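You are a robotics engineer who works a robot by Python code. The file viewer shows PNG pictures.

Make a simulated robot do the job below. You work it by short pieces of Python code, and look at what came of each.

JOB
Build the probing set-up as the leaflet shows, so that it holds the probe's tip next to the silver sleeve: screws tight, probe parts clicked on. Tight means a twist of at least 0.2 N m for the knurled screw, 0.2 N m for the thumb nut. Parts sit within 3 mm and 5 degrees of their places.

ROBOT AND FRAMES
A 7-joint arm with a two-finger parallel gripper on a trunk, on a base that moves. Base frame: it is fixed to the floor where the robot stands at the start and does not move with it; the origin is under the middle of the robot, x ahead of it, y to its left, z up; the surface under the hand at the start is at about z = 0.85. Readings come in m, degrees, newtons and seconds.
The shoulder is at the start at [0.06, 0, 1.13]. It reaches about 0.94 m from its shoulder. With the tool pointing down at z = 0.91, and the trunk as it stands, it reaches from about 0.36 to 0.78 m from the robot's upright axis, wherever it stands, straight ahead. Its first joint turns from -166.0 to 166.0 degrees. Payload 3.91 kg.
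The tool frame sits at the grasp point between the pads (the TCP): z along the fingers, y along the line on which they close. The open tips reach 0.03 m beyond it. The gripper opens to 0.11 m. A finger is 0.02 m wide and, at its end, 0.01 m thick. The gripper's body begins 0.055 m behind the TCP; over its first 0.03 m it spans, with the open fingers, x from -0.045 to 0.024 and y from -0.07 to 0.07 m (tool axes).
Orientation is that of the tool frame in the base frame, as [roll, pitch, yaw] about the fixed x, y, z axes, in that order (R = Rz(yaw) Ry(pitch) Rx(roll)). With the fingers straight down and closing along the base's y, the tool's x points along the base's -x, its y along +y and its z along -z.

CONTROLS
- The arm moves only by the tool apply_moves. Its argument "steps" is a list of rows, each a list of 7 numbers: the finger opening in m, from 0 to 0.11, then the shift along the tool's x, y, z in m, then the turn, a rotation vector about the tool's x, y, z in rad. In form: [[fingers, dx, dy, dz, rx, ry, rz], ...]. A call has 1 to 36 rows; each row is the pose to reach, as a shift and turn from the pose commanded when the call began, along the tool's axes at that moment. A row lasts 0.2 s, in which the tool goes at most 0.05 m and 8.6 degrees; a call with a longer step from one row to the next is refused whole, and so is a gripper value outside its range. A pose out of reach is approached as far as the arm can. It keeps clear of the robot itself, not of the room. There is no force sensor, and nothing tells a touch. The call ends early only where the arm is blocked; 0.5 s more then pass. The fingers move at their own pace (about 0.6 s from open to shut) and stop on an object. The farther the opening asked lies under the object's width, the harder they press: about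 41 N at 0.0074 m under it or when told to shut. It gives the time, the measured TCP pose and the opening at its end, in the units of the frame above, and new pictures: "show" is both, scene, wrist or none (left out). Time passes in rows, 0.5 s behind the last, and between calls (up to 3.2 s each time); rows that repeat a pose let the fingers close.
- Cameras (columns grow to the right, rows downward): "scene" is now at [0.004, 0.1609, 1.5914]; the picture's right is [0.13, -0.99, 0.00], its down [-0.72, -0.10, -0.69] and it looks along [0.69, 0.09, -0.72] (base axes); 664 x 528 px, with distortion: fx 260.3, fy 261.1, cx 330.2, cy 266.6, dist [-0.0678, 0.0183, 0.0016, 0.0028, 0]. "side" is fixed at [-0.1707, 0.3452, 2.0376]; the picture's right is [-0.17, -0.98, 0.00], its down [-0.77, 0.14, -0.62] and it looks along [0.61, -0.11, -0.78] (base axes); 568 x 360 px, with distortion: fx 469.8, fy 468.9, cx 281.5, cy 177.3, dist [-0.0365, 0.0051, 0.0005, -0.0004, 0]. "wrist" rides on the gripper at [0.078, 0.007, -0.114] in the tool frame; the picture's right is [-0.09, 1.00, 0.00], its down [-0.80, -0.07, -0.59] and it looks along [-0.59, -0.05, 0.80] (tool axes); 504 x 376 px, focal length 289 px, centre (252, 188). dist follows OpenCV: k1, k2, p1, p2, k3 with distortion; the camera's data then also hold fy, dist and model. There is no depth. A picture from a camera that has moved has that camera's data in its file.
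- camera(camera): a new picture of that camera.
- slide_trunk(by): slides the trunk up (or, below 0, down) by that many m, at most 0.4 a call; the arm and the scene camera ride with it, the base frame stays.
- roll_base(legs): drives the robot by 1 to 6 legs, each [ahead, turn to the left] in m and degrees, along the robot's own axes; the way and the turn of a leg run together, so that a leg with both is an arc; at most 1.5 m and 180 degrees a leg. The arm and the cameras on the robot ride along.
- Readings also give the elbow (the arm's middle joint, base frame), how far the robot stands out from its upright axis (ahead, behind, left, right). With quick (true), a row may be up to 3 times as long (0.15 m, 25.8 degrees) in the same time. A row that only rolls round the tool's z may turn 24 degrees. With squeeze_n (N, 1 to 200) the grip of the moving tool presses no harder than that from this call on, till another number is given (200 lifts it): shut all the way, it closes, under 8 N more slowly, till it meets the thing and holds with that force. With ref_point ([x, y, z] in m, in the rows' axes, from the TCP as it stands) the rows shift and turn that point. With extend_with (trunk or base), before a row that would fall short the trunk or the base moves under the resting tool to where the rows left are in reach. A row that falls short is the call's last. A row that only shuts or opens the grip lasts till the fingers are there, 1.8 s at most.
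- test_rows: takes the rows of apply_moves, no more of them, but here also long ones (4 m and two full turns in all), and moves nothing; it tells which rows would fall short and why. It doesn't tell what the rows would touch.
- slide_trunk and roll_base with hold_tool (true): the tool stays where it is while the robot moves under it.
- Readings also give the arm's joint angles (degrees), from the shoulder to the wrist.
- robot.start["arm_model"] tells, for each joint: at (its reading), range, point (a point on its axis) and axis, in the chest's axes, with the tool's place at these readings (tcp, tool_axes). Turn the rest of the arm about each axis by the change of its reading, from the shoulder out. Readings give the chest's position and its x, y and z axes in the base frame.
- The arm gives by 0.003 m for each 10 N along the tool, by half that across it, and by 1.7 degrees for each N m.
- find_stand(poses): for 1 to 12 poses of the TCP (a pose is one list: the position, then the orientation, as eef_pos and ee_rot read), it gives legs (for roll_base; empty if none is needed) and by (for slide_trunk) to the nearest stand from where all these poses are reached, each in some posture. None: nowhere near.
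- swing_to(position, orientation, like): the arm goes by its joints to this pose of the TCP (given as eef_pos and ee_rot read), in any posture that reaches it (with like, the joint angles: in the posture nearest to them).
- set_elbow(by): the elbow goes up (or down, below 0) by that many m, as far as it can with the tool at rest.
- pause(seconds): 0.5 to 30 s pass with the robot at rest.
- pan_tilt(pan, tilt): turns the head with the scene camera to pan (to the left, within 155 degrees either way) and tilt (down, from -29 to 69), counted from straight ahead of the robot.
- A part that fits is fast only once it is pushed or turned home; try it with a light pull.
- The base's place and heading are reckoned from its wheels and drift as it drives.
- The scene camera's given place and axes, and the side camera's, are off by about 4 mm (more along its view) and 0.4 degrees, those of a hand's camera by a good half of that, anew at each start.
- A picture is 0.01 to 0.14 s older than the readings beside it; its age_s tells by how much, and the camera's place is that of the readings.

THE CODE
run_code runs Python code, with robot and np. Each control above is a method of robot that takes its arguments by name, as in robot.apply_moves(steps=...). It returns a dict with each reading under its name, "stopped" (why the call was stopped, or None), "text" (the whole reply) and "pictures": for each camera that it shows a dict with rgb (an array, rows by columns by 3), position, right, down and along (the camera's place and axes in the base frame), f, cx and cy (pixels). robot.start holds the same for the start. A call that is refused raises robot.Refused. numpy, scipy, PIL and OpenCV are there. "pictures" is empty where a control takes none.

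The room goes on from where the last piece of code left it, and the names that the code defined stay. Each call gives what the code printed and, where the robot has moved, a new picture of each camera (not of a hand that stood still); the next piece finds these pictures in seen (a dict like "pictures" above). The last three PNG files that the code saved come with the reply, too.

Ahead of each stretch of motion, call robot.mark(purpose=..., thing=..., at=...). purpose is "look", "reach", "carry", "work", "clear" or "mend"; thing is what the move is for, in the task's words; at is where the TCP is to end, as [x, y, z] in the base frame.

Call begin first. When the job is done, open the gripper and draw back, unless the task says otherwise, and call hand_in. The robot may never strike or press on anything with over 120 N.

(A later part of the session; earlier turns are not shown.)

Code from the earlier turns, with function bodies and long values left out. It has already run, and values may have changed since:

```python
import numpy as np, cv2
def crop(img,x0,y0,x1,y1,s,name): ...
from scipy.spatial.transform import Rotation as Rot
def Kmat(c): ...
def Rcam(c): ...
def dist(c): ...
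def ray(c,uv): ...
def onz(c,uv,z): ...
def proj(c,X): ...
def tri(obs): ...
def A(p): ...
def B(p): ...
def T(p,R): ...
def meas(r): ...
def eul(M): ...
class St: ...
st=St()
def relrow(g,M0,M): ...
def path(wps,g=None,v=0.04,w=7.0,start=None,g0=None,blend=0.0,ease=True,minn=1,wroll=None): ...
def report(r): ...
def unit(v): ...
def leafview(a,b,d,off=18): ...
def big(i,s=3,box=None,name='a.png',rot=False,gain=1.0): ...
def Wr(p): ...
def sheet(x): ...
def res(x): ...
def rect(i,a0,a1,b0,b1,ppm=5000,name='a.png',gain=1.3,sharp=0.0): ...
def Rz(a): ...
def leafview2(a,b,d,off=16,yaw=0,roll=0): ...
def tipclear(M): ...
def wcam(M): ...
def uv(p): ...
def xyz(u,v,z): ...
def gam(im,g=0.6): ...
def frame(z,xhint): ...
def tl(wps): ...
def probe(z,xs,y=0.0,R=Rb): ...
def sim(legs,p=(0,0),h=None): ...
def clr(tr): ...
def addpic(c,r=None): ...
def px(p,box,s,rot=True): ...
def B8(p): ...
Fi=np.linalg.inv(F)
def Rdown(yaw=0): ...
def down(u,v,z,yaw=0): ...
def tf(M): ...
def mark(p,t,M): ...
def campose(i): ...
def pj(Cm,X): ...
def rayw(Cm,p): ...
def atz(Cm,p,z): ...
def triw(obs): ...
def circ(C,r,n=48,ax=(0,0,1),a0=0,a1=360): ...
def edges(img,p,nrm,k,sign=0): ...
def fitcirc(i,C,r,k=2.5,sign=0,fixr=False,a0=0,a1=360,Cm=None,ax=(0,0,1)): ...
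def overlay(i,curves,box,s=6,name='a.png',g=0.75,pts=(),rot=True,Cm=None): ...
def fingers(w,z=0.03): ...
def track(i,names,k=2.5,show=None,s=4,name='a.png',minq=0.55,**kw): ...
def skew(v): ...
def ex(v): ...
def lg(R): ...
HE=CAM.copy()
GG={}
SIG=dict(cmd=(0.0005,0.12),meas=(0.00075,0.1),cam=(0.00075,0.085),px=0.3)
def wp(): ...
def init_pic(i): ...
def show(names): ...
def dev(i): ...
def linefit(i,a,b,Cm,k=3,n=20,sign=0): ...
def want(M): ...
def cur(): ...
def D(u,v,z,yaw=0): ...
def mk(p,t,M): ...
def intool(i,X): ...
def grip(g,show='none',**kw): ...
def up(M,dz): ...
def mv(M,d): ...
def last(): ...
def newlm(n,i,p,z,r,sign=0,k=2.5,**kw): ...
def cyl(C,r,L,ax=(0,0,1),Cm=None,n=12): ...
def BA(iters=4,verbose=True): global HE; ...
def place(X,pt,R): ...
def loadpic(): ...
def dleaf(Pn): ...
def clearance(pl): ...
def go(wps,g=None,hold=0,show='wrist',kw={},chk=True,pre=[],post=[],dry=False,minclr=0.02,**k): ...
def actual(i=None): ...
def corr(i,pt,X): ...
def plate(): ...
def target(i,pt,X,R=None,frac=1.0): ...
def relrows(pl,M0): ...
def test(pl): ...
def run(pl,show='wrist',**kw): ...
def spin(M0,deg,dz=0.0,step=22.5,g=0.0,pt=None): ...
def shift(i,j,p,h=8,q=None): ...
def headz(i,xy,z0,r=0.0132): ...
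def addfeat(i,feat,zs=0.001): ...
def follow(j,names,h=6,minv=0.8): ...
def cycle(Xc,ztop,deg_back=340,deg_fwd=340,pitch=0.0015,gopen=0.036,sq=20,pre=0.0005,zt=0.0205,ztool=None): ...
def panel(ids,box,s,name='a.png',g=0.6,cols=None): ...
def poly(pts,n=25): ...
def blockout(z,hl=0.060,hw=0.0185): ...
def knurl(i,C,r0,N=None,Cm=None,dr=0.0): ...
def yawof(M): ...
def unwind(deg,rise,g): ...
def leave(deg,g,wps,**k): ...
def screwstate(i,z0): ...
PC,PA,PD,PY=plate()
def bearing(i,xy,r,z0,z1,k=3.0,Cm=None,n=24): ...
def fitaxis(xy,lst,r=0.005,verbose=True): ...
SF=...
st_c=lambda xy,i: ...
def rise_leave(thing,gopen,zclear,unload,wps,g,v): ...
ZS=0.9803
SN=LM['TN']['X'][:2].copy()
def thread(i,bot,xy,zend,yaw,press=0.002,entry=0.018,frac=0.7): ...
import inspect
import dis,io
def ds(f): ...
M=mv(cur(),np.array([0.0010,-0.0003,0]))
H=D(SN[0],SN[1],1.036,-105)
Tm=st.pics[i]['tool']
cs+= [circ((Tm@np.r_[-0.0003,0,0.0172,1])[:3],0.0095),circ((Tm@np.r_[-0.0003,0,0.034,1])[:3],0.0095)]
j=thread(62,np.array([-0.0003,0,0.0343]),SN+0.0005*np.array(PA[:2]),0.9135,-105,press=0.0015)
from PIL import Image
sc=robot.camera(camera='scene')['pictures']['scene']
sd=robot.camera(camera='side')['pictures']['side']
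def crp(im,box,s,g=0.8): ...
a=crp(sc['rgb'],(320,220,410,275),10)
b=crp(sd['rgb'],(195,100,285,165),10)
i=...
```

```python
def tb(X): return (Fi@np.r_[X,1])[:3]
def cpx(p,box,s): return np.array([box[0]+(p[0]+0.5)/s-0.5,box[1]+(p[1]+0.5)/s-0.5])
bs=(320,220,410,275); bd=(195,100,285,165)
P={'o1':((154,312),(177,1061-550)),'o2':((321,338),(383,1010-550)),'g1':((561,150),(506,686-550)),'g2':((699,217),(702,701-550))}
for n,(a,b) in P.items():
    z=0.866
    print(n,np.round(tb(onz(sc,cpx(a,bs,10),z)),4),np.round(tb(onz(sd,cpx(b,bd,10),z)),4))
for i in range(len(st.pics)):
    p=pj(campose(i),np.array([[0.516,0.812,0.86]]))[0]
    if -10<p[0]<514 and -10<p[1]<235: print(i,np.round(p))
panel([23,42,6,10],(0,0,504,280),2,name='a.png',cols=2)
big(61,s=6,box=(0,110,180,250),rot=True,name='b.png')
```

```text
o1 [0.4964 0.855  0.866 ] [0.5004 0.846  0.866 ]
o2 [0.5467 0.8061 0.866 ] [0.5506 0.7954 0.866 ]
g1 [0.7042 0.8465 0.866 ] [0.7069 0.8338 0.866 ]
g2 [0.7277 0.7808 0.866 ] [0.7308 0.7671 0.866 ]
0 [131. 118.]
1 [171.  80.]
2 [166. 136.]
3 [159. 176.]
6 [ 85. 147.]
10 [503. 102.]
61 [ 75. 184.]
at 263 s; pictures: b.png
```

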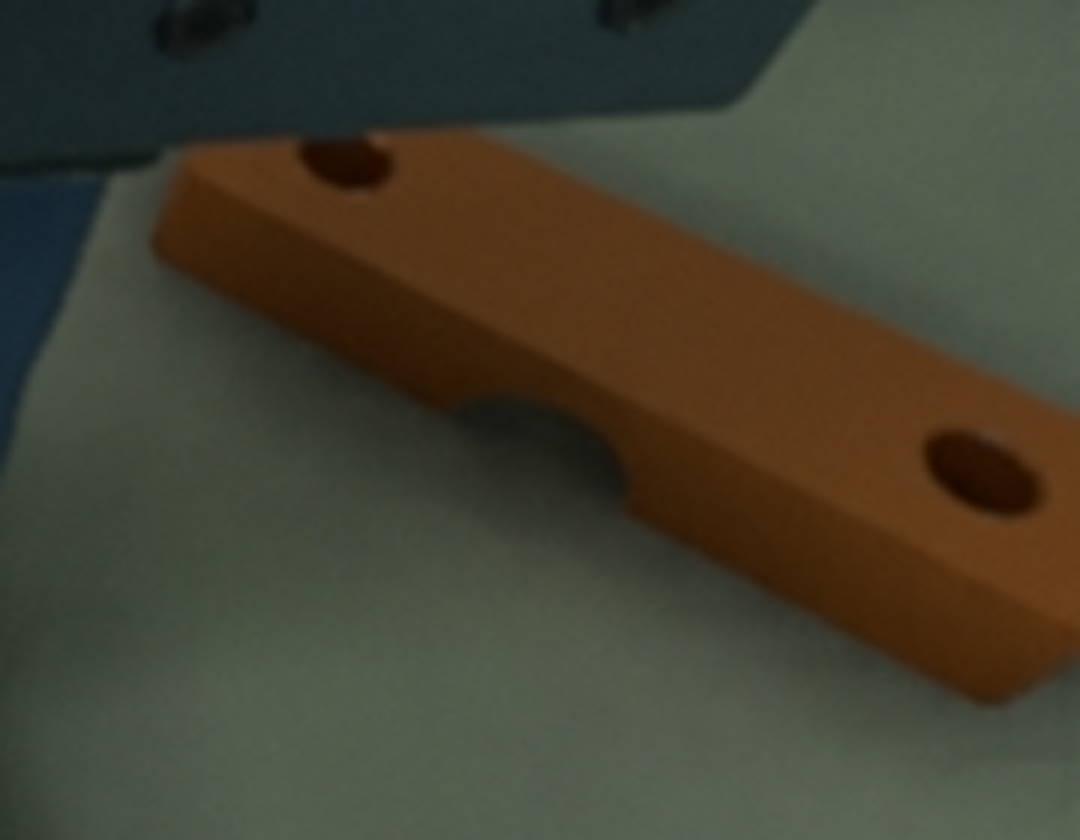

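```python
big(6,s=6,box=(0,80,180,220),rot=True,name='a.png')
big(42,s=6,box=(384,130,504,250),rot=True,name='b.png')
big(23,s=6,box=(0,50,120,200),rot=True,name='c.png')
```

```text
at 263 s; pictures: a.png, b.png, c.png
```

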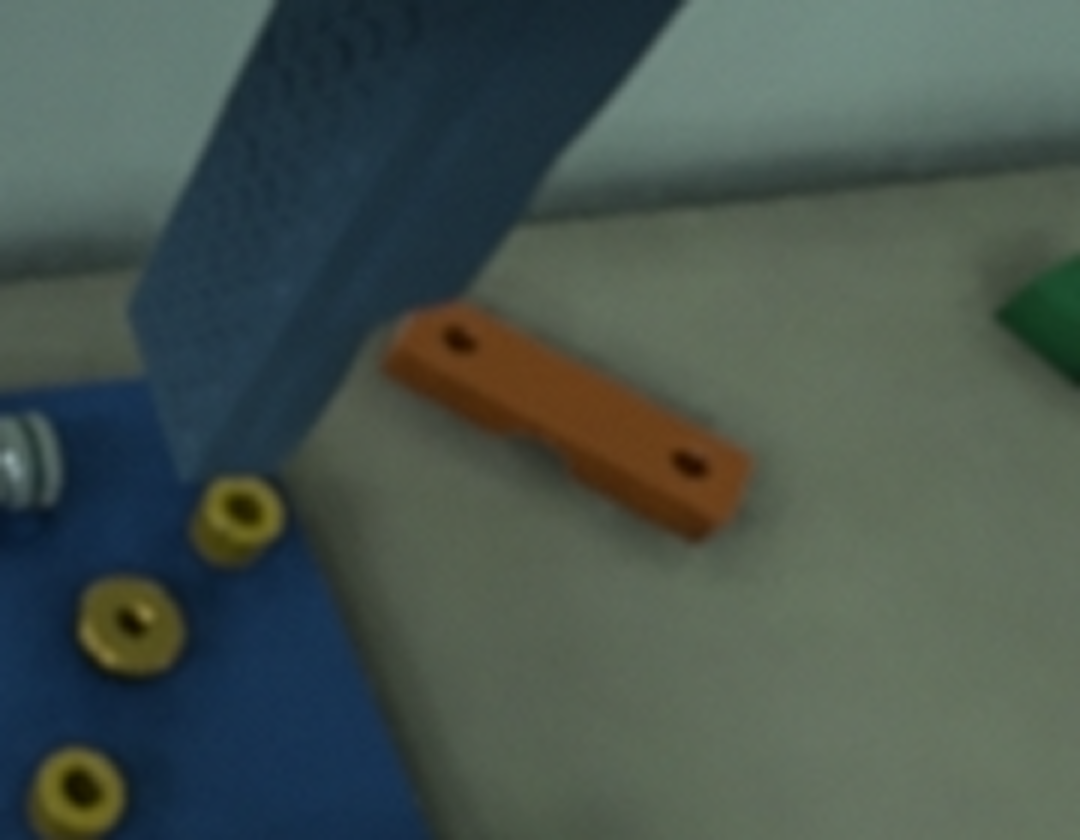

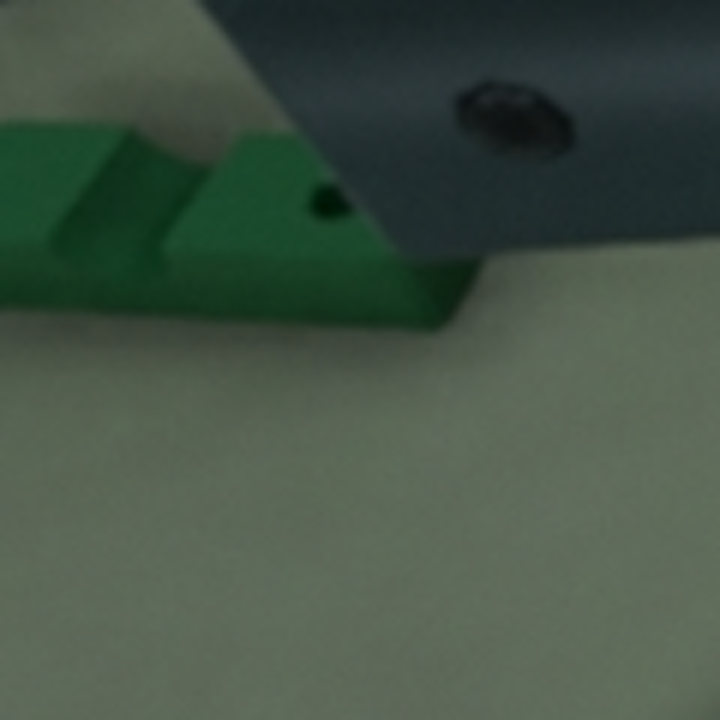

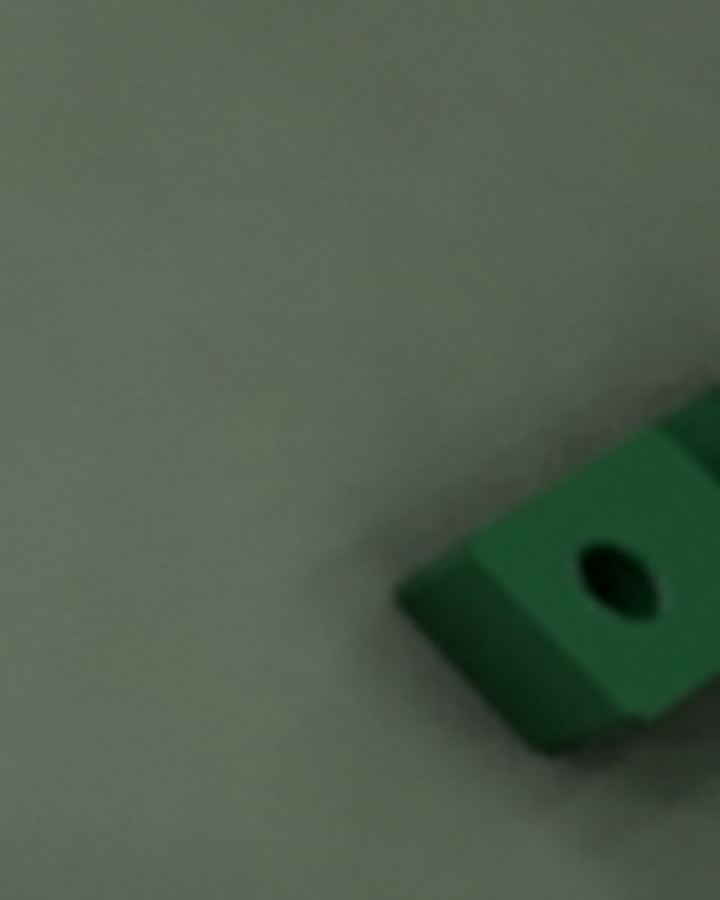

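```python
ds(triw)
b61=(0,110,180,250); b6=(0,80,180,220); b42=(384,130,504,250); b23=(0,50,120,200)
print('g2',triw([(42,px((332,201),b42,6)),(23,px((620,581),b23,6))]))
print('gcornerbottom',triw([(42,px((442,330),b42,6)),(23,px((393,597),b23,6))]))
print('o1',triw([(61,px((346,158),b61,6)),(6,px((459,339),b6,6))]))
print('o2',triw([(61,px((983,473),b61,6)),(6,px((689,463),b6,6))]))
print('ocb',triw([(61,px((992,708),b61,6)),(6,px((698,545),b6,6))]))
print('ocb2',triw([(61,px((149,246),b61,6)),(6,px((383,368),b6,6))]))
for z in (0.864,0.866,0.868):
    print(z,'g2',np.round(atz(campose(23),px((620,581),b23,6),z),4),np.round(atz(campose(42),px((332,201),b42,6),z),4),'o',np.round(atz(campose(61),px((346,158),b61,6),z),4),np.round(atz(campose(61),px((983,473),b61,6),z),4))
for p in [(470,545),(650,722),(658,424)]: print(np.round(atz(campose(23),px(p,b23,6),0.866),4))
for p in [(393,597),(545,758)]: print(np.round(atz(campose(23),px(p,b23,6),0.849),4))
print(np.round(atz(campose(6),px((997,315),b6,6),0.849),4))
for p in [(130,126),(50,245),(240,132),(163,250)]: print(np.round(atz(campose(42),px(p,b42,6),0.866),4))
```

```text
triw : np zeros|self (3, 3) call1 =>A_; np zeros|self 3 call1 =>b; obs get_iter for_iterto L2 unpack_seque =>i, p; rayw campose i call1 p call2 unpack_seque =>o, d; np eye|self 3 call1 np outer|self d, d call2 - =>M, A_; M += =>A_, b; M, o @ += =>b; jump_backwarto L1 end_for ; np linalg solve|self A_, b call2 =>X, X; obs get_iter i p swap build_list swap get_iter for_iterto L4 unpack_seque =>i, p; np round|self pj campose i call1 X call2 0 binary_subsc p - 1 call2 list_append jump_backwarto L3 end_for ; swap =>p; =>i; build_tuple return_value swap ; swap =>p; =>i; reraise
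g2 (array([0.7212, 0.7695, 0.8667]), [array([-0.1, -0. ]), array([-0.1,  0.1])])
gcornerbottom (array([0.7146, 0.7507, 0.848 ]), [array([0.1, 0. ]), array([ 0.1, -0.1])])
o1 (array([0.4964, 0.8474, 0.8619]), [array([-0.1,  0. ]), array([ 0., -0.])])
o2 (array([0.5455, 0.7974, 0.8631]), [array([0.4, 0.3]), array([-0.1, -0.1])])
ocb (array([0.5494, 0.7796, 0.8438]), [array([0.1, 0.3]), array([-0. , -0.1])])
ocb2 (array([0.4758, 0.8463, 0.8496]), [array([-0.6,  0.4]), array([ 0.2, -0.2])])
0.864 g2 [0.7206 0.7717 0.864 ] [0.7225 0.7728 0.864 ] o [0.4949 0.8455 0.864 ] [0.5446 0.7966 0.864 ]
0.866 g2 [0.7211 0.77   0.866 ] [0.7216 0.7704 0.866 ] o [0.4935 0.8437 0.866 ] [0.5426 0.7955 0.866 ]
0.868 g2 [0.7216 0.7682 0.868 ] [0.7206 0.768  0.868 ] o [0.4921 0.842  0.868 ] [0.5405 0.7944 0.868 ]
[0.7137 0.7522 0.866 ]
[0.7393 0.7624 0.866 ]
[0.6999 0.7897 0.866 ]
[0.7148 0.7501 0.849 ]
[0.7389 0.7591 0.849 ]
[0.682 0.843 0.849]
[0.7208 0.8177 0.866 ]
[0.6949 0.8067 0.866 ]
[0.7275 0.7983 0.866 ]
[0.7017 0.7881 0.866 ]
at 263 s; pictures: none, as the robot has not moved
```

```python
def Rt(yaw,tilt): return Rdown(yaw)@Rot.from_euler('y',-tilt,degrees=True).as_matrix()
def Dt(u,v,z,yaw,tilt): return T(np.array([u,v,z]),Rt(yaw,tilt))
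GA=np.array([-0.333,0.943]); GC=np.array([0.7212,0.7695])+0.035*GA
GY=np.degrees(np.arctan2(GA[1],GA[0]))-90; print(GC,GY)
M=up(cur(),0.001)
for tl_ in (0,10,15,20,25,30):
    G=place(np.r_[GC,0.8545],np.array([0,0,0.028]),Rt(GY,tl_))
    pl=path([want(up(M,0.09)),want(up(G,0.06)),want(G)],v=0.045,w=8.3)
    print(tl_,len(pl),clearance(pl),test(pl)[:300])
ds(clearance); ds(dleaf)
```

```text
[0.7095 0.8025] 19.44956876444293
0 20 (0.223, 0.032) would fall short: row 18, 19, 20 (row 18: the arm is stretched; short by 0.021 m and 5.0 degrees; no clear posture reaches the last pose from here; it does with the base 0.1 m ahead and 0.0 to the left; it does with the tool turned by [-9.0, -29.0, 0.0] degrees about the base axes; with extend_with 
10 20 (0.219, 0.046) every row is in reach
15 20 (0.217, 0.053) every row is in reach
20 20 (0.215, 0.061) every row is in reach
25 21 (0.213, 0.069) every row is in reach
30 21 (0.212, 0.077) every row is in reach
clearance : 9 =>m; 9 =>wall; pl get_iter for_iterto L2 unpack_seque =>g, M; GG st epoch binary_subsc Fi @ M @ =>M; HANDP M None 3 build_slice None 3 build_slice build_tuple binary_subsc T @ M None 3 build_slice 3 build_tuple binary_subsc + =>Pn; min m dleaf Pn call1 min|self call0 call2 =>m; min wall 0.9 Pn None None build_slice 1 build_tuple binary_subsc max|self call0 - call2 =>wall; jump_backwarto L1 end_for ; round float m call1 3 call2 round float wall call1 3 call2 build_tuple return_value
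dleaf : np clip|self Pn None None build_slice 0 build_tuple binary_subsc 0.014 0.437 call3 =>a; np clip|self Pn LB - LUP @ 0 0.298 call3 =>b; np linalg norm|self Pn LB np outer|self a build_list (1, 0, 0) list_extend call2 + np outer|self b LUP call2 + - 1 ('axis',) call2 return_value
at 263 s; pictures: scene, wrist, side
```

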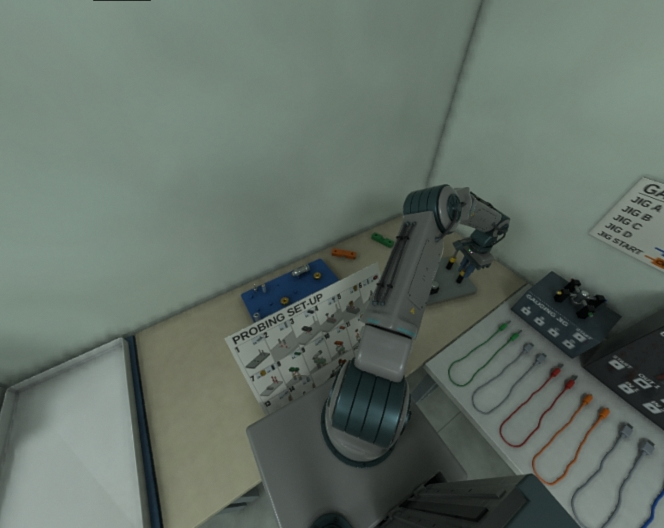

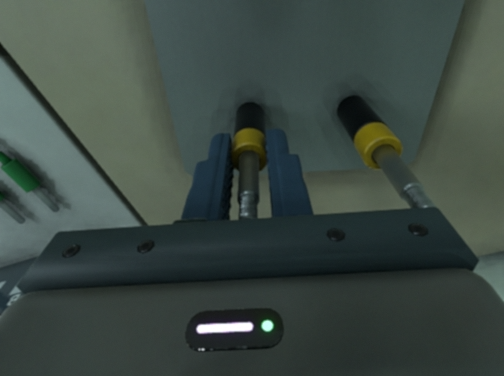

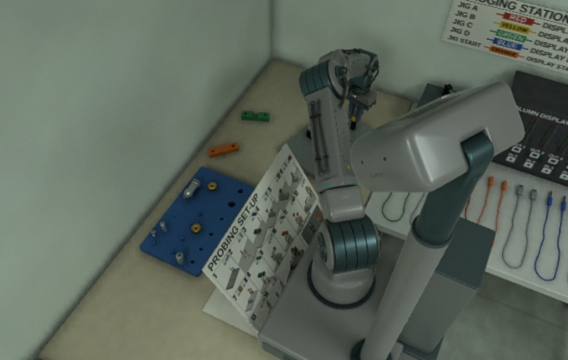

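```python
M=rise_leave('yellow spacer',0.032,1.035,0.001,None,None,None)
TG=20
G=place(np.r_[GC,0.858],np.array([0,0,0.0257]),Rt(GY,TG))
wps=[up(M,1.038-M[2,3]),Dt(0.76,0.65,1.025,-38,10),up(G,0.06),up(G,0.003)]
mk('reach','green V-block',G)
r=go(wps,g=[0.032,0.044,0.044,0.044],v=[0.035,0.045,0.045,0.016],w=8.3,blend=1.5)
i=last(); print(i); dev(i)
def rectg(C,a,L,W,z,n=30):
    a=np.array(a[:2]); b=np.array([-a[1],a[0]]); P=[C[:2]+sx*L/2*a+sy*W/2*b for sx,sy in((-1,-1),(1,-1),(1,1),(-1,1),(-1,-1))]
    return np.array([np.r_[P[k]+(P[k+1]-P[k])*t,z] for k in range(4) for t in np.linspace(0,1,n)])
cs=[rectg(GC,GA,0.098,0.027,0.8667),rectg(GC,GA,0.098,0.027,0.848),circ(np.r_[GC+0.035*GA,0.8667],0.0055),circ(np.r_[GC-0.035*GA,0.8667],0.0055)]
overlay(i,cs,(150,0,350,240),s=5)
```

```text
2 rows, clearance (0.262, 0.363)
t 264.1 uvz [0.7986 0.4628 0.9467] grip 0.0325 err mm [ 0.2 -0.6 -1.1] deg [ 0.02  0.23 -0.04] q [50.8, 64.2, -39.1, 69.6, 41.1, 60.1, 9.3] chest 1.1645
23 rows, clearance (0.219, 0.06)
t 269.1 uvz [0.7117 0.7947 0.8851] grip 0.0436 err mm [-0.8  0.5 -0.1] deg [ 0.25  0.19 -0.13] q [47.0, 80.1, -5.9, 34.9, 28.6, 60.6, -82.1] chest 1.1641
  pic 64 wrist
64
 pic 64 tool [0.7123 0.7945 0.8854] dev mm [-0.19  0.25  0.21] deg [ 0.13  0.09 -0.05]
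at 269 s; pictures: scene, wrist, side, a.png
```

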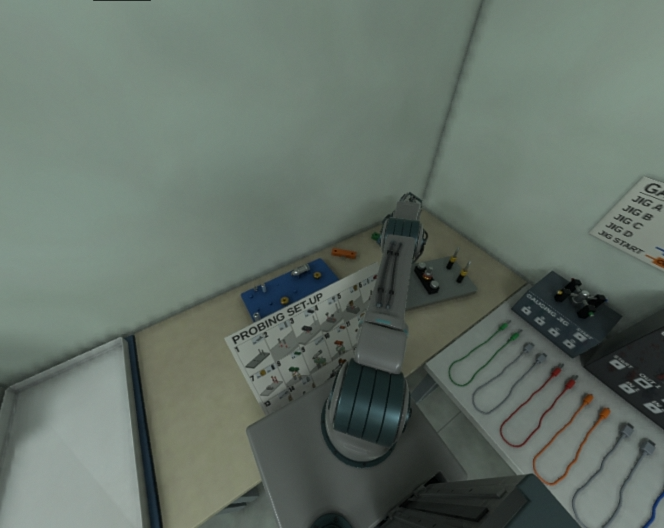

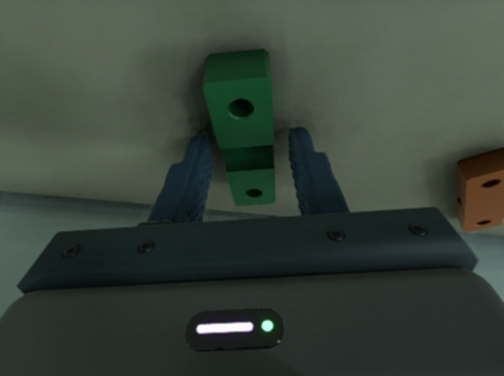

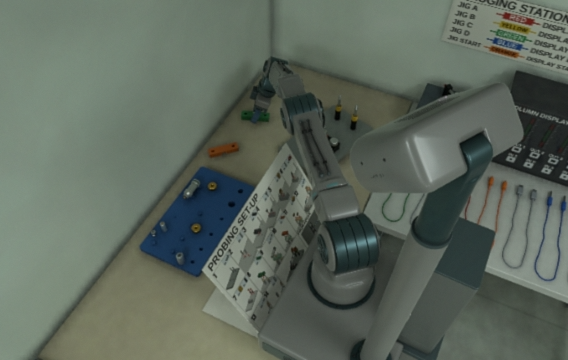

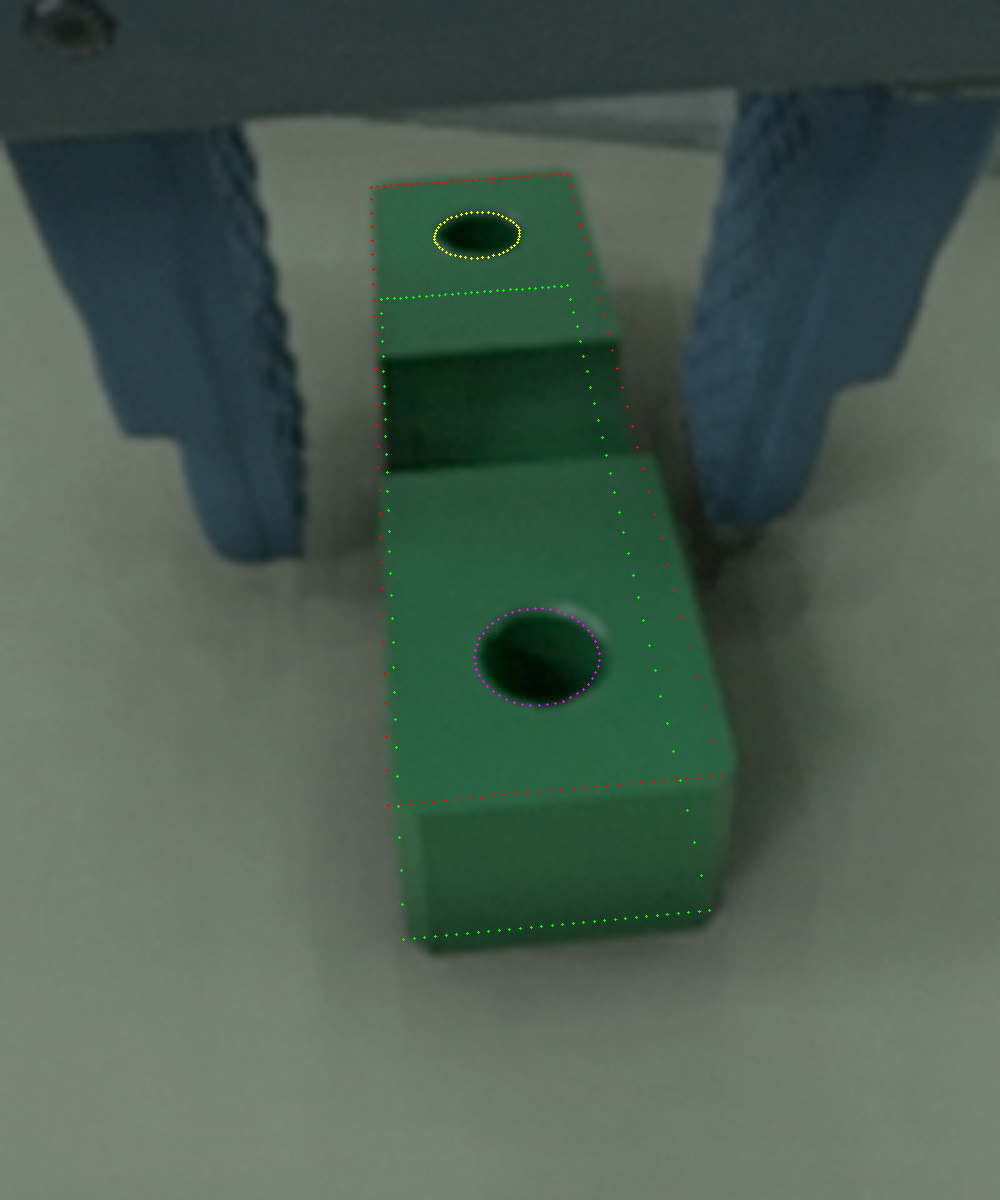

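```python
f1=fitcirc(64,np.r_[GC+0.035*GA,0.8667],0.0054,sign=1); f2=fitcirc(64,np.r_[GC-0.035*GA,0.8667],0.0054,sign=1)
print(f1,f2)
d=f1['C']-f2['C']; print(np.linalg.norm(d),np.degrees(np.arctan2(d[1],d[0]))-90,(f1['C']+f2['C'])/2)
f23=fitcirc(23,np.r_[GC-0.035*GA,0.8667],0.0054,sign=1); print(f23)
print(triw([(64,f2['p']),(23,f23['p']),(42,px((332,201),b42,6))]))
ds(newlm)
```

```text
{'p': array([253.6128, 192.6855]), 'r': np.float64(0.004996269955016316), 'C': array([0.6981, 0.8356, 0.8668]), 'rms': 0.23459305335917166, 'q': 1.0} {'p': array([241.012 , 107.9658]), 'r': np.float64(0.00525879126720967), 'C': array([0.7217, 0.7695, 0.8665]), 'rms': 0.3016351422929422, 'q': 0.7833333333333333}
0.07018283994946625 19.60482199597422 [0.7099 0.8026 0.8666]
{'p': array([ 16.3606, 102.7296]), 'r': np.float64(0.005006555151251207), 'C': array([0.7212, 0.7692, 0.8667]), 'rms': 0.24135110828914735, 'q': 0.9666666666666667}
(array([0.7213, 0.7695, 0.8665]), [array([0.7, 0.2]), array([-0.4, -0.3]), array([-0.2, -0. ])])
newlm : fitcirc i atz campose i call1 p, z call3 r, k sign ('k', 'sign') call5 =>f; dict () atz campose i call1 f 'p' binary_subsc z call3 f 'r' binary_subsc i, f 'p' binary_subsc build_map sign ('X', 'r', 'obs', 'sign') build_const_ kw dict_merge call1 LM n =>; print n LM n binary_subsc 'X' binary_subsc round f 'r' binary_subsc 1000 * 2 call2 f 'q' binary_subsc call4 ; return_constNone
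at 269 s; pictures: none, as the robot has not moved
```

```python
PT=np.array([0,0,0.0257])
M=target(64,PT,np.array([0.7099,0.8026,0.858]),Rt(19.6,TG))
CS=(np.array(SF)+np.array(SN))/2
H=place(np.r_[CS,0.858+0.148],PT,Rt(-16.8,TG))
mk('carry','green V-block',up(H,-0.065))
r=go([],pre=[(0.034,M),(0.0,M)],show='wrist')
i=last(); dev(i)
W=place(np.array([0.765,0.65,0.858+0.155]),PT,Rt(-3,TG))
r=go([up(M,0.04),W,H],v=[0.02,0.04,0.035],w=8.3,blend=1.5)
i=last(); print(i); dev(i)
Tm=st.pics[i]['tool']; T0=st.pics[64]['tool']
Mi=np.linalg.inv(place(np.array([0.7099,0.8026,0.858]),PT,Rt(19.6,TG)))
hF=(Mi@np.r_[0.7099+0.035*GA[0],0.8026+0.035*GA[1],0.8666,1])[:3]; hN=(Mi@np.r_[0.7099-0.035*GA[0],0.8026-0.035*GA[1],0.8666,1])[:3]; axb=Mi[:3,2]
print(hF,hN,axb)
fF=fitcirc(i,hF,0.0052,sign=1,Cm=HE,ax=axb); fN=fitcirc(i,hN,0.0052,sign=1,Cm=HE,ax=axb); print(fF,fN)
cs=[circ(np.r_[SF,0.931],0.0095),circ(np.r_[SF,0.8705],0.0095),circ(np.r_[SF,ZS],0.004),circ(np.r_[SN,0.931],0.0095),circ(np.r_[SN,0.8705],0.0095),circ(np.r_[SN,ZS],0.004)]
cs+=[circ((Tm@np.r_[h,1])[:3],0.0052) for h in (hF,hN)]
overlay(i,cs,(150,0,350,240),s=5)
```

```text
2 rows, clearance (0.287, 0.06)
t 269.7 uvz [0.713  0.7934 0.8844] grip 0.0281 err mm [-0.1 -0.7  2.5] deg [ 0.16  0.   -0.19] q [46.8, 80.3, -6.1, 34.8, 28.4, 60.4, -82.0] chest 1.1642
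  pic 65 wrist
 pic 65 tool [0.7127 0.794  0.8831] dev mm [-0.35 -0.11  1.17] deg [ 0.06 -0.04 -0.12]
13 rows, clearance (0.256, 0.06)
t 272.8 uvz [0.8057 0.4887 1.0292] grip 0.0281 err mm [-0.1 -0.  -1. ] deg [0.12 0.06 0.02] q [65.4, 49.0, -15.2, 76.4, 38.0, 51.3, -82.7] chest 1.1645
  pic 66 wrist
66
 pic 66 tool [0.8057 0.4888 1.0302] dev mm [-0.12  0.02  0.09] deg [ 0.08  0.01 -0.  ]
[-0.0358 -0.0001  0.0296] [0.03   0.0001 0.0056] [-0.342   0.     -0.9397]
{'p': array([254.3957, 195.2496]), 'r': np.float64(0.005179696205318382), 'C': array([-0.0349,  0.0001,  0.0303]), 'rms': 0.23148217377330016, 'q': 0.9666666666666667} {'p': array([242.3711, 110.1374]), 'r': np.float64(0.005208475272080608), 'C': array([0.0312, 0.    , 0.0066]), 'rms': 0.2858788690860723, 'q': 0.8166666666666667}
at 273 s; pictures: scene, wrist, side, a.png
```

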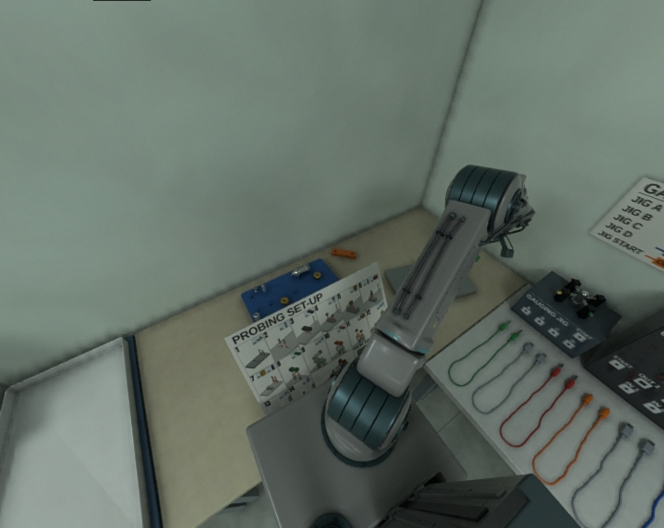

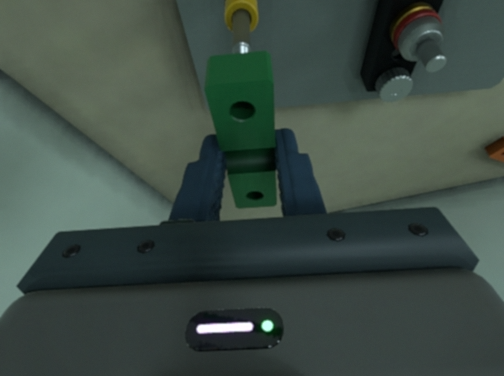

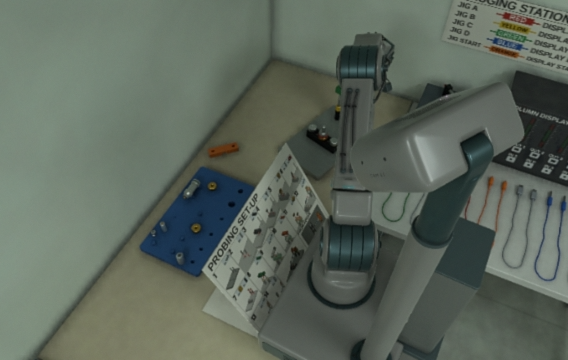

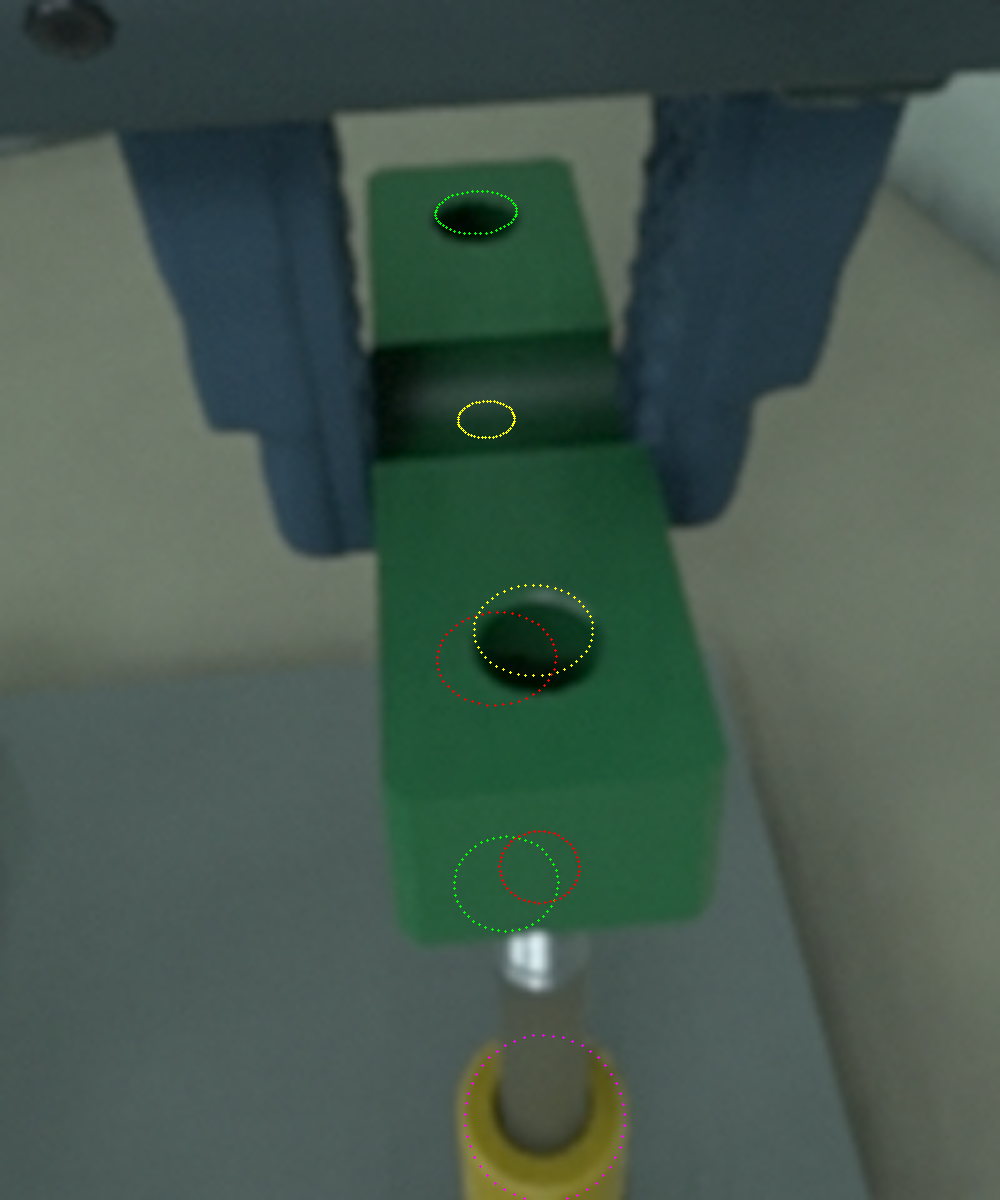

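```python
from scipy.optimize import least_squares
def fit2holes(pF,pN,hF,hN,axb,prior=(0.0005,0.002,0.001)):
    a=(hF-hN)/np.linalg.norm(hF-hN); b=np.cross(axb,a); c=(hF+hN)/2
    def mod(x):
        cc=c+x[0]*a+x[1]*b+x[2]*axb; aa=a+x[3]*b+x[4]*axb; aa/=np.linalg.norm(aa)
        return cc+0.035*aa,cc-0.035*aa
    def rs(x):
        A_,B_=mod(x); return np.r_[(pj(HE,A_)[0]-pF)/0.2,(pj(HE,B_)[0]-pN)/0.2,x[0]/prior[0],x[1]/0.001,x[2]/prior[1],x[3]/0.02,x[4]/0.003]
    s=least_squares(rs,np.zeros(5),x_scale=1e-3); print('x mm',np.round(s.x[:3]*1e3,2),'deg',np.round(np.degrees(s.x[3:]),2),'res',np.round(s.fun,1)); return mod(s.x)
f5F=fitcirc(65,fF['C'],0.0052,sign=1,Cm=HE,ax=axb); f5N=fitcirc(65,fN['C'],0.0052,sign=1,Cm=HE,ax=axb); print(f5F['p'],f5N['p'],fF['p'],fN['p'])
gF,gN=fit2holes(fF['p'],fN['p'],hF,hN,axb); print(gF,gN)
track(66,['S1','MT','RG'],show=(200,0,504,130),s=5)
BA(); dev(66)
b=bearing(66,SN,0.005,0.935,0.958); print(b[0],round((b[1]-b[0]@SN)*1e3,2),b[2])
print(fitcirc(66,np.r_[SN,0.931],0.0098))
Tm=st.pics[66]['tool']; print([(Tm@np.r_[h,1])[:3] for h in (gF,gN)],SF,SN)
```

```text
[254.668  195.2196] [242.4753 110.2332] [254.3957 195.2496] [242.3711 110.1374]
x mm [-0.85  0.06 -1.1 ] deg [0.21 0.22] res [-0.1 -0.9  0.1  0.8 -1.7  0.1 -0.6  0.2  1.3]
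[-0.0347  0.0001  0.0302] [0.0312 0.     0.0065]
S1 d [ 0.36 -0.4 ] r 12.95 q 0.77 
MT d [1.27 1.04] r 5.87 q 0.97 
RG d [ 1.13 -1.79] r 14.5 q 0.4 REJ
Traceback (most recent call last):
  File "code108", line 13, in <module>
    BA(); dev(66)
    ~~^^
  File "code35", line 27, in BA
    Z=GG[c['epoch']]@Fi@c['cmd']; J=-np.eye(6); J[:3,3:]=skew(Z[:3,3]-GC)
                                                              ~~~~~~~^~~
ValueError: operands could not be broadcast together with shapes (3,) (2,)
at 273 s; pictures: a.png
```

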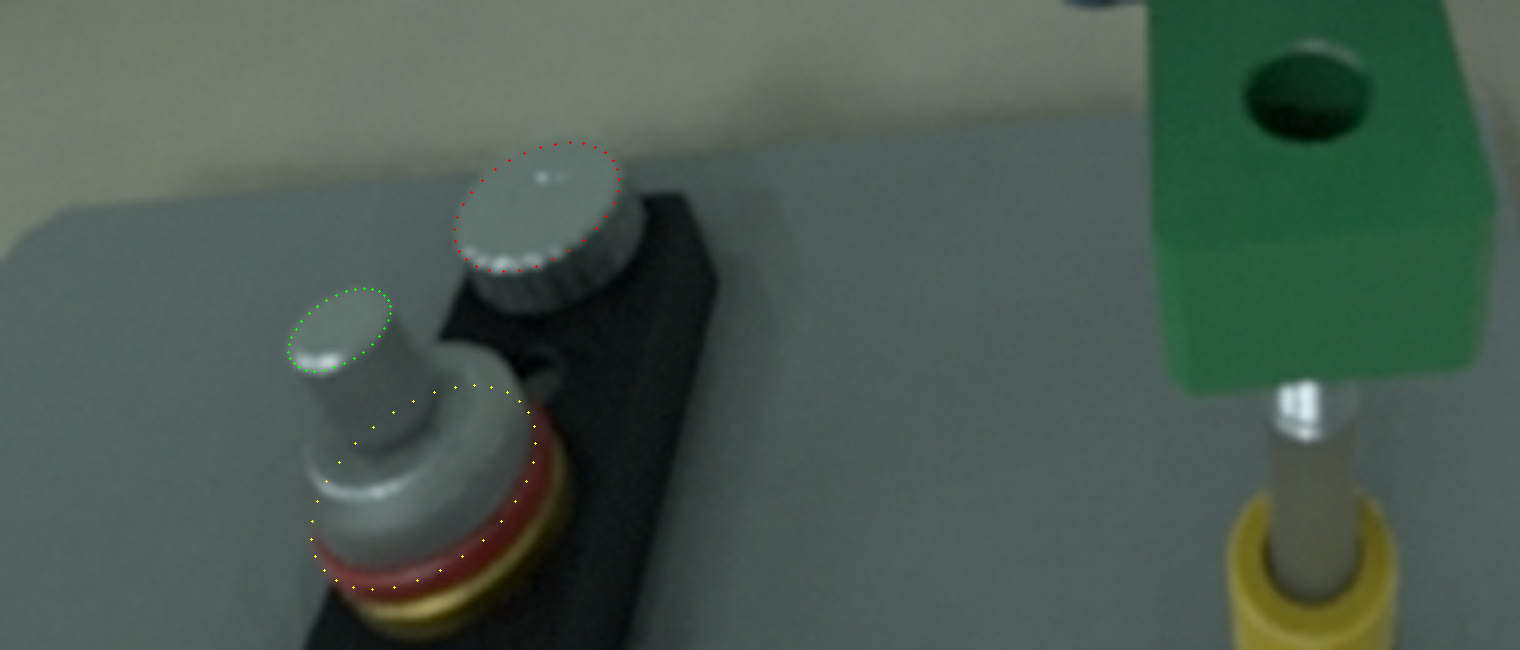

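```python
import types
def gl(c):
    s=set(i.argval for i in dis.get_instructions(c) if i.opname=='LOAD_GLOBAL')
    for k in c.co_consts:
        if isinstance(k,types.CodeType): s|=gl(k)
    return s
used={}
for k,v in list(globals().items()):
    if isinstance(v,types.FunctionType) and v.__module__==go.__module__:
        for n in gl(v.__code__):
            if n in globals() and not callable(globals()[n]) and not isinstance(globals()[n],types.ModuleType): used.setdefault(n,[]).append(k)
print(used)
ds(BA)
print(GG)
```

```text
_slice 3 build_tuple binary_subsc - lg M None 3 build_slice None 3 build_slice build_tuple binary_subsc Z None 3 build_slice None 3 build_slice build_tuple binary_subsc T @ call1 build_tuple binary_subsc ix, i binary_subsc np eye|self 6 call1 build_tuple build_list s6 SIG 'meas' binary_subsc call1 call3 ; Fi T c 'position' binary_subsc Rcam c call1 call2 @ =>Z; M CAM @ =>Mc; np eye|self 6 call1 =>J; skew Mc None 3 build_slice 3 build_tuple binary_subsc M None 3 build_slice 3 build_tuple binary_subsc - call1 unary_negati J None 3 build_slice 3 None build_slice build_tuple =>; add np r_ Mc None 3 build_slice 3 build_tuple binary_subsc Z None 3 build_slice 3 build_tuple binary_subsc - lg Mc None 3 build_slice None 3 build_slice build_tuple binary_subsc Z None 3 build_slice None 3 build_slice build_tuple binary_subsc T @ call1 build_tuple binary_subsc ix, i binary_subsc J build_tuple build_list s6 SIG 'cam' binary_subsc call1 call3 ; c get|self 'load' call1 to_bool pop_jump_if_to L18 extended_arg jump_backwarto L17 GG c 'epoch' binary_subsc binary_subsc Fi @ c 'cmd' binary_subsc @ =>Z; np eye|self 6 call1 unary_negati =>J; skew Z None 3 build_slice 3 build_tuple binary_subsc GC - call1 J None 3 build_slice 3 None build_slice build_tuple =>; add np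 r_ M None 3 build_slice 3 build_tuple binary_subsc Z None 3 build_slice 3 build_tuple binary_subsc - lg M None 3 build_slice None 3 build_slice build_tuple binary_subsc Z None 3 build_slice None 3 build_slice build_tuple binary_subsc T @ call1 build_tuple binary_subsc ix, i binary_subsc np eye|self 6 call1 build_tuple ix 'G' c 'epoch' binary_subsc build_tuple binary_subsc J build_tuple build_list s6 SIG 'cmd' binary_subsc call1 call3 ; extended_arg jump_backwarto L17 end_for ; <code object pjJ at 0x55f94582e940, file make_functio =>pjJ; names get_iter extended_arg for_iterto L26 =>k; LM k binary_subsc 'X' binary_subsc =>X; add np zeros|self 3 call1 ix, k binary_subsc np eye|self 3 call1 build_tuple build_list np ones|self 3 call1 0.02 * call3 ; 'z' LM k binary_subsc contains_op pop_jump_if_to L21 add X 2 binary_subsc LM k binary_subsc 'z' binary_subsc 0 binary_subsc - ix, k binary_subsc np array|self build_list (0, 0, 1.0) list_extend build_list call1 build_tuple build_list np array|self LM k binary_subsc 'z' binary_subsc 1 binary_subsc build_list call1 call3 ; LM k binary_subsc 'obs' binary_subsc items|self call0 get_iter extended_arg for_iterto L25 unpack_seque =>i; =>o; st pics i binary_subsc 'tool' binary_subsc =>M, M; None 3 build_slice None 3 build_slice build_tuple binary_subsc T X M None 3 build_slice 3 build_tuple binary_subsc - @ =>Xt; pjJ Xt call1 unpack_seque =>p; =>Jp; =>JH; Jp M None 3 build_slice None 3 build_slice build_tuple binary_subsc T @ =>JX; p o - =>e; SIG 'px' binary_subsc LM k binary_subsc get|self 'w' 1 call2 * =>s; s it 0 compare_opbool(>) pop_jump_if_to L23 np sqrt|self 1 np linalg norm|self e call1 2.5 s * / 2 ** + call1 jump_forwardto L24 1 *= =>s; add e 0 JH build_tuple ix, i binary_subsc np hstack|self JX unary_negati JX skew X M None 3 build_slice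 3 build_tuple binary_subsc - call1 @ build_list call1 build_tuple ix, k binary_subsc JX build_tuple build_list np ones|self 2 call1 s * call3 ; allr append|self np linalg norm|self e call1 k, i build_tuple call1 ; extended_arg jump_backwarto L22 end_for ; extended_arg jump_backwarto L20 end_for ; FOBS get_iter for_iterto L28 unpack_seque =>Xt; =>o; =>s; pjJ np array|self Xt call1 call1 unpack_seque =>p; =>Jp; =>JH; add p o - 0 JH build_tuple build_list np ones|self 2 call1 s * call3 ; jump_backwarto L27 end_for ; ZG get_iter for_iterto L35 =>grp; grp get_iter k swap build_list swap get_iter for_iterto L32 =>k, k; ix contains_op pop_jump_if_to L31 jump_backwarto L30 k list_append jump_backwarto L30 end_for ; =>grp; =>k; zip grp None -1 binary_slice grp 1 None binary_slice call2 get_iter for_iterto L34 unpack_seque =>a; =>b; add LM a binary_subsc 'X' binary_subsc 2 binary_subsc LM b binary_subsc 'X' binary_subsc 2 binary_subsc - ix a binary_subsc np array|self build_list (0, 0, 1.0) list_extend build_list call1 build_tuple ix b binary_subsc np array|self build_list (0, 0, -1.0) list_extend build_list call1 build_tuple build_list np array|self 0.0001 build_list call1 call3 ; jump_backwarto L33 end_for ; jump_backwarto L29 end_for ; VERT get_iter for_iterto L39 unpack_seque =>a; =>b; =>d; =>s; a ix contains_op pop_jump_if_to L37 jump_backwarto L36 b ix contains_op pop_jump_if_to L38 jump_backwarto L36 add LM a binary_subsc 'X' binary_subsc LM b binary_subsc 'X' binary_subsc - d - ix a binary_subsc np eye|self 3 call1 build_tuple ix b binary_subsc np eye|self 3 call1 unary_negati build_tuple build_list np array|self s call1 call3 ; jump_backwarto L36 end_for ; DIST get_iter for_iterto L43 unpack_seque =>a; =>b; =>d; =>s; a ix contains_op pop_jump_if_to L41 jump_backwarto L40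 b ix contains_op pop_jump_if_to L42 jump_backwarto L40 LM a binary_subsc 'X' binary_subsc LM b binary_subsc 'X' binary_subsc - =>v; unit v call1 None binary_subsc =>u_; add np linalg norm|self v call1 d - ix a binary_subsc u_ build_tuple ix b binary_subsc u_ unary_negati build_tuple build_list np array|self s build_list call1 call3 ; jump_backwarto L40 end_for ; np linalg solve|self Hs g call2 unary_negati =>dx; T HE None 3 build_slice 3 build_tuple binary_subsc dx None 3 binary_slice + ex dx 3 6 binary_slice call1 HE None 3 build_slice None 3 build_slice build_tuple binary_subsc @ call2 =>HE; eps get_iter for_iterto L45 =>e; dx ix 'G' e build_tuple binary_subsc ix 'G' e build_tuple binary_subsc 6 + binary_slice =>d; ex d 3 None binary_slice call1 =>Rg; T GC d None 3 binary_slice + Rg GC @ - Rg call2 GG e binary_subsc @ GG e =>; jump_backwarto L44 end_for ; I get_iter for_iterto L47 =>i; dx ix, i binary_subsc ix, i binary_subsc 6 + binary_slice =>d; st pics i binary_subsc 'tool' binary_subsc =>M; T M None 3 build_slice 3 build_tuple binary_subsc d None 3 binary_slice + ex d 3 None binary_slice call1 M None 3 build_slice None 3 build_slice build_tuple binary_subsc @ call2 st pics i binary_subsc 'tool' =>; st pics i binary_subsc 'tool' binary_subsc HE @ st pics i binary_subsc 'opt' =>; jump_backwarto L46 end_for ; names get_iter for_iterto L49 =>k; LM k binary_subsc 'X' binary_subsc dx ix, k binary_subsc ix, k binary_subsc 3 + binary_slice + LM k binary_subsc 'X' =>; jump_backwarto L48 end_for ; extended_arg jump_backwarto L14 end_for ; np linalg inv|self Hs call1 =>Cv; np sqrt|self np diag|self Cv call1 call1 =>sd; names get_iter for_iterto L52 =>k; sd ix, k binary_subsc ix, k binary_subsc 3 + binary_slice LM k binary_subsc 'sd' =>; jump_backwarto L51 end_for ; Cv st =>Cv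; ix st =>ix; verbose to_bool extended_arg pop_jump_if_to L57 allr sort|self True ('reverse',) call1 ; print 'BA rms' round float np sqrt|self np mean|self allr get_iter a swap build_list swap get_iter for_iterto L54 =>a; a 0 binary_subsc 2 ** list_append jump_backwarto L53 end_for ; swap =>a; call1 call1 call1 2 call2 'worst' allr None 4 binary_slice get_iter a b c_ swap build_list swap get_iter for_iterto L56 unpack_seque =>a; =>b; =>c_; round float a call1 1 call2 b c_ build_tuple list_append jump_backwarto L55 end_for ; swap =>c_; =>b; =>a; 'HE mm' HE None 3 build_slice 3 build_tuple binary_subsc CAM None 3 build_slice 3 build_tuple binary_subsc - 1000 * round|self 2 call1 'deg' np degrees|self lg HE None 3 build_slice None 3 build_slice build_tuple binary_subsc CAM None 3 build_slice None 3 build_slice build_tuple binary_subsc T @ call1 call1 round|self 2 call1 'sd' sd None 3 binary_slice 1000 * round|self 2 call1 call10 ; return_constNone return_constNone swap ; swap =>i; reraise swap ; swap =>n; reraise swap ; swap =>i; reraise swap ; swap =>k; reraise swap ; swap =>a; reraise swap ; swap =>c_; =>b; =>a; reraise
{0: array([[ 1.    , -0.0052, -0.0005,  0.002 ],
       [ 0.0052,  1.    , -0.0016,  0.0001],
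       [ 0.0005,  0.0016,  1.    , -0.0017],
       [ 0.    ,  0.    ,  0.    ,  1.    ]])}
at 273 s; pictures: none, as the robot has not moved
```

```python
print({k:(v if len(v)<4 else len(v)) for k,v in used.items()})
import io,contextlib
s_=io.StringIO()
with contextlib.redirect_stdout(s_): ds(BA)
t_=s_.getvalue()
import re
for m in re.finditer('GC',t_): print('...',t_[max(0,m.start()-250):m.end()+200]); print()
print(SIG)
```

```text
{'TU': ['uv', 'xyz'], 'TV': ['uv', 'xyz'], 'st': 30, 'robot': 5, 'GG': 8, 'Fi': 11, 'LC': 4, 'Ln': 4, 'CAM': 4, 'Lu': 4, 'Lr': 4, 'w0': ['res'], 'D0': ['res'], 'pts': ['res'], 'S0': ['res'], 'Rd': ['probe'], 'h0': ['sim'], 'obst': ['clr'], 'F': ['down', 'want', 'mk'], 'FOC': 4, 'CX': ['pj', 'rayw', 'BA'], 'CY': ['pj', 'rayw', 'BA'], 'c': ['f_'], 'LM': 7, 'HE': 5, 'GC': ['BA'], 'DIST': ['BA'], 'ZG': ['BA'], 'VERT': ['BA'], 'FOBS': ['BA'], 'SIG': ['BA'], 'LB': ['dleaf'], 'LUP': ['dleaf'], 'HANDP': ['clearance'], 'PD': ['blockout'], 'PC': ['blockout'], 'PA': ['blockout'], 'xy': ['screwstate'], 'ZS': ['thread']}
... 3 ; c get|self 'load' call1 to_bool pop_jump_if_to L18 extended_arg jump_backwarto L17 GG c 'epoch' binary_subsc binary_subsc Fi @ c 'cmd' binary_subsc @ =>Z; np eye|self 6 call1 unary_negati =>J; skew Z None 3 build_slice 3 build_tuple binary_subsc GC - call1 J None 3 build_slice 3 None build_slice build_tuple =>; add np r_ M None 3 build_slice 3 build_tuple binary_subsc Z None 3 build_slice 3 build_tuple binary_subsc - lg M None 3 build_slice Non

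... all1 HE None 3 build_slice None 3 build_slice build_tuple binary_subsc @ call2 =>HE; eps get_iter for_iterto L45 =>e; dx ix 'G' e build_tuple binary_subsc ix 'G' e build_tuple binary_subsc 6 + binary_slice =>d; ex d 3 None binary_slice call1 =>Rg; T GC d None 3 binary_slice + Rg GC @ - Rg call2 GG e binary_subsc @ GG e =>; jump_backwarto L44 end_for ; I get_iter for_iterto L47 =>i; dx ix, i binary_subsc ix, i binary_subsc 6 + binary_slice =>d; st p

... e 3 build_slice build_tuple binary_subsc @ call2 =>HE; eps get_iter for_iterto L45 =>e; dx ix 'G' e build_tuple binary_subsc ix 'G' e build_tuple binary_subsc 6 + binary_slice =>d; ex d 3 None binary_slice call1 =>Rg; T GC d None 3 binary_slice + Rg GC @ - Rg call2 GG e binary_subsc @ GG e =>; jump_backwarto L44 end_for ; I get_iter for_iterto L47 =>i; dx ix, i binary_subsc ix, i binary_subsc 6 + binary_slice =>d; st pics i binary_subsc 'tool' bina

{'cmd': (0.0005, 0.12), 'meas': (0.00075, 0.1), 'cam': (0.00075, 0.085), 'px': 0.22}
at 273 s; pictures: none, as the robot has not moved
```

```python
GBC=GC.copy(); GC=np.array([0.45,0.62,0.92])
BA(); dev(66); show(['MT','S1','TN'])
b=bearing(66,SN,0.005,0.935,0.958); print(b[0],round((b[1]-b[0]@SN)*1e3,2),b[2])
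print(fitcirc(66,np.r_[SN,0.931],0.0098))
Tm=st.pics[66]['tool']; print([(Tm@np.r_[h,1])[:3] for h in (gF,gN)],SF,SN)
cs=[circ(np.r_[SN,0.931],0.0098),circ(np.r_[SN,0.931],0.0052),circ(np.r_[SN,0.963],0.005)]
overlay(66,cs,(200,0,290,70),s=10)
```

```text
BA rms 0.15 worst [(0.6, 'B3', 33), (0.5, 'pin1', 8), (0.4, 'blk2', 6), (0.4, 'sleeve', 6)] HE mm [ 1.37  1.12 -1.14] deg [ 0.05 -0.01  0.05] sd [0.23 0.19 0.38]
 pic 66 tool [0.8058 0.4888 1.0302] dev mm [0.08 0.09 0.06] deg [ 0.11  0.01 -0.02]
  MT [0.6905 0.5323 0.9451] sd [ 6.3 12.7 14.1] r 6.0 [66]
  S1 [0.7039 0.576  0.9113] sd [0.1 0.2 0.4] r 13.5 [33, 34, 40, 46, 49, 50, 66]
  TN [0.798  0.4636 0.9801] sd [0.3 0.3 0.8] r 3.2 [54, 53, 59]
[-0.9272  0.3746] -0.15 0.005080930721685995
{'p': array([241.2406,  16.9577]), 'r': np.float64(0.010213390087722388), 'C': array([0.7978, 0.4639, 0.9314]), 'rms': 0.3533288501627773, 'q': 0.48333333333333334}
[array([0.8182, 0.53  , 1.0138]), array([0.798 , 0.4629, 1.0134])] [0.8187 0.5308] [0.798  0.4635]
at 273 s; pictures: a.png
```

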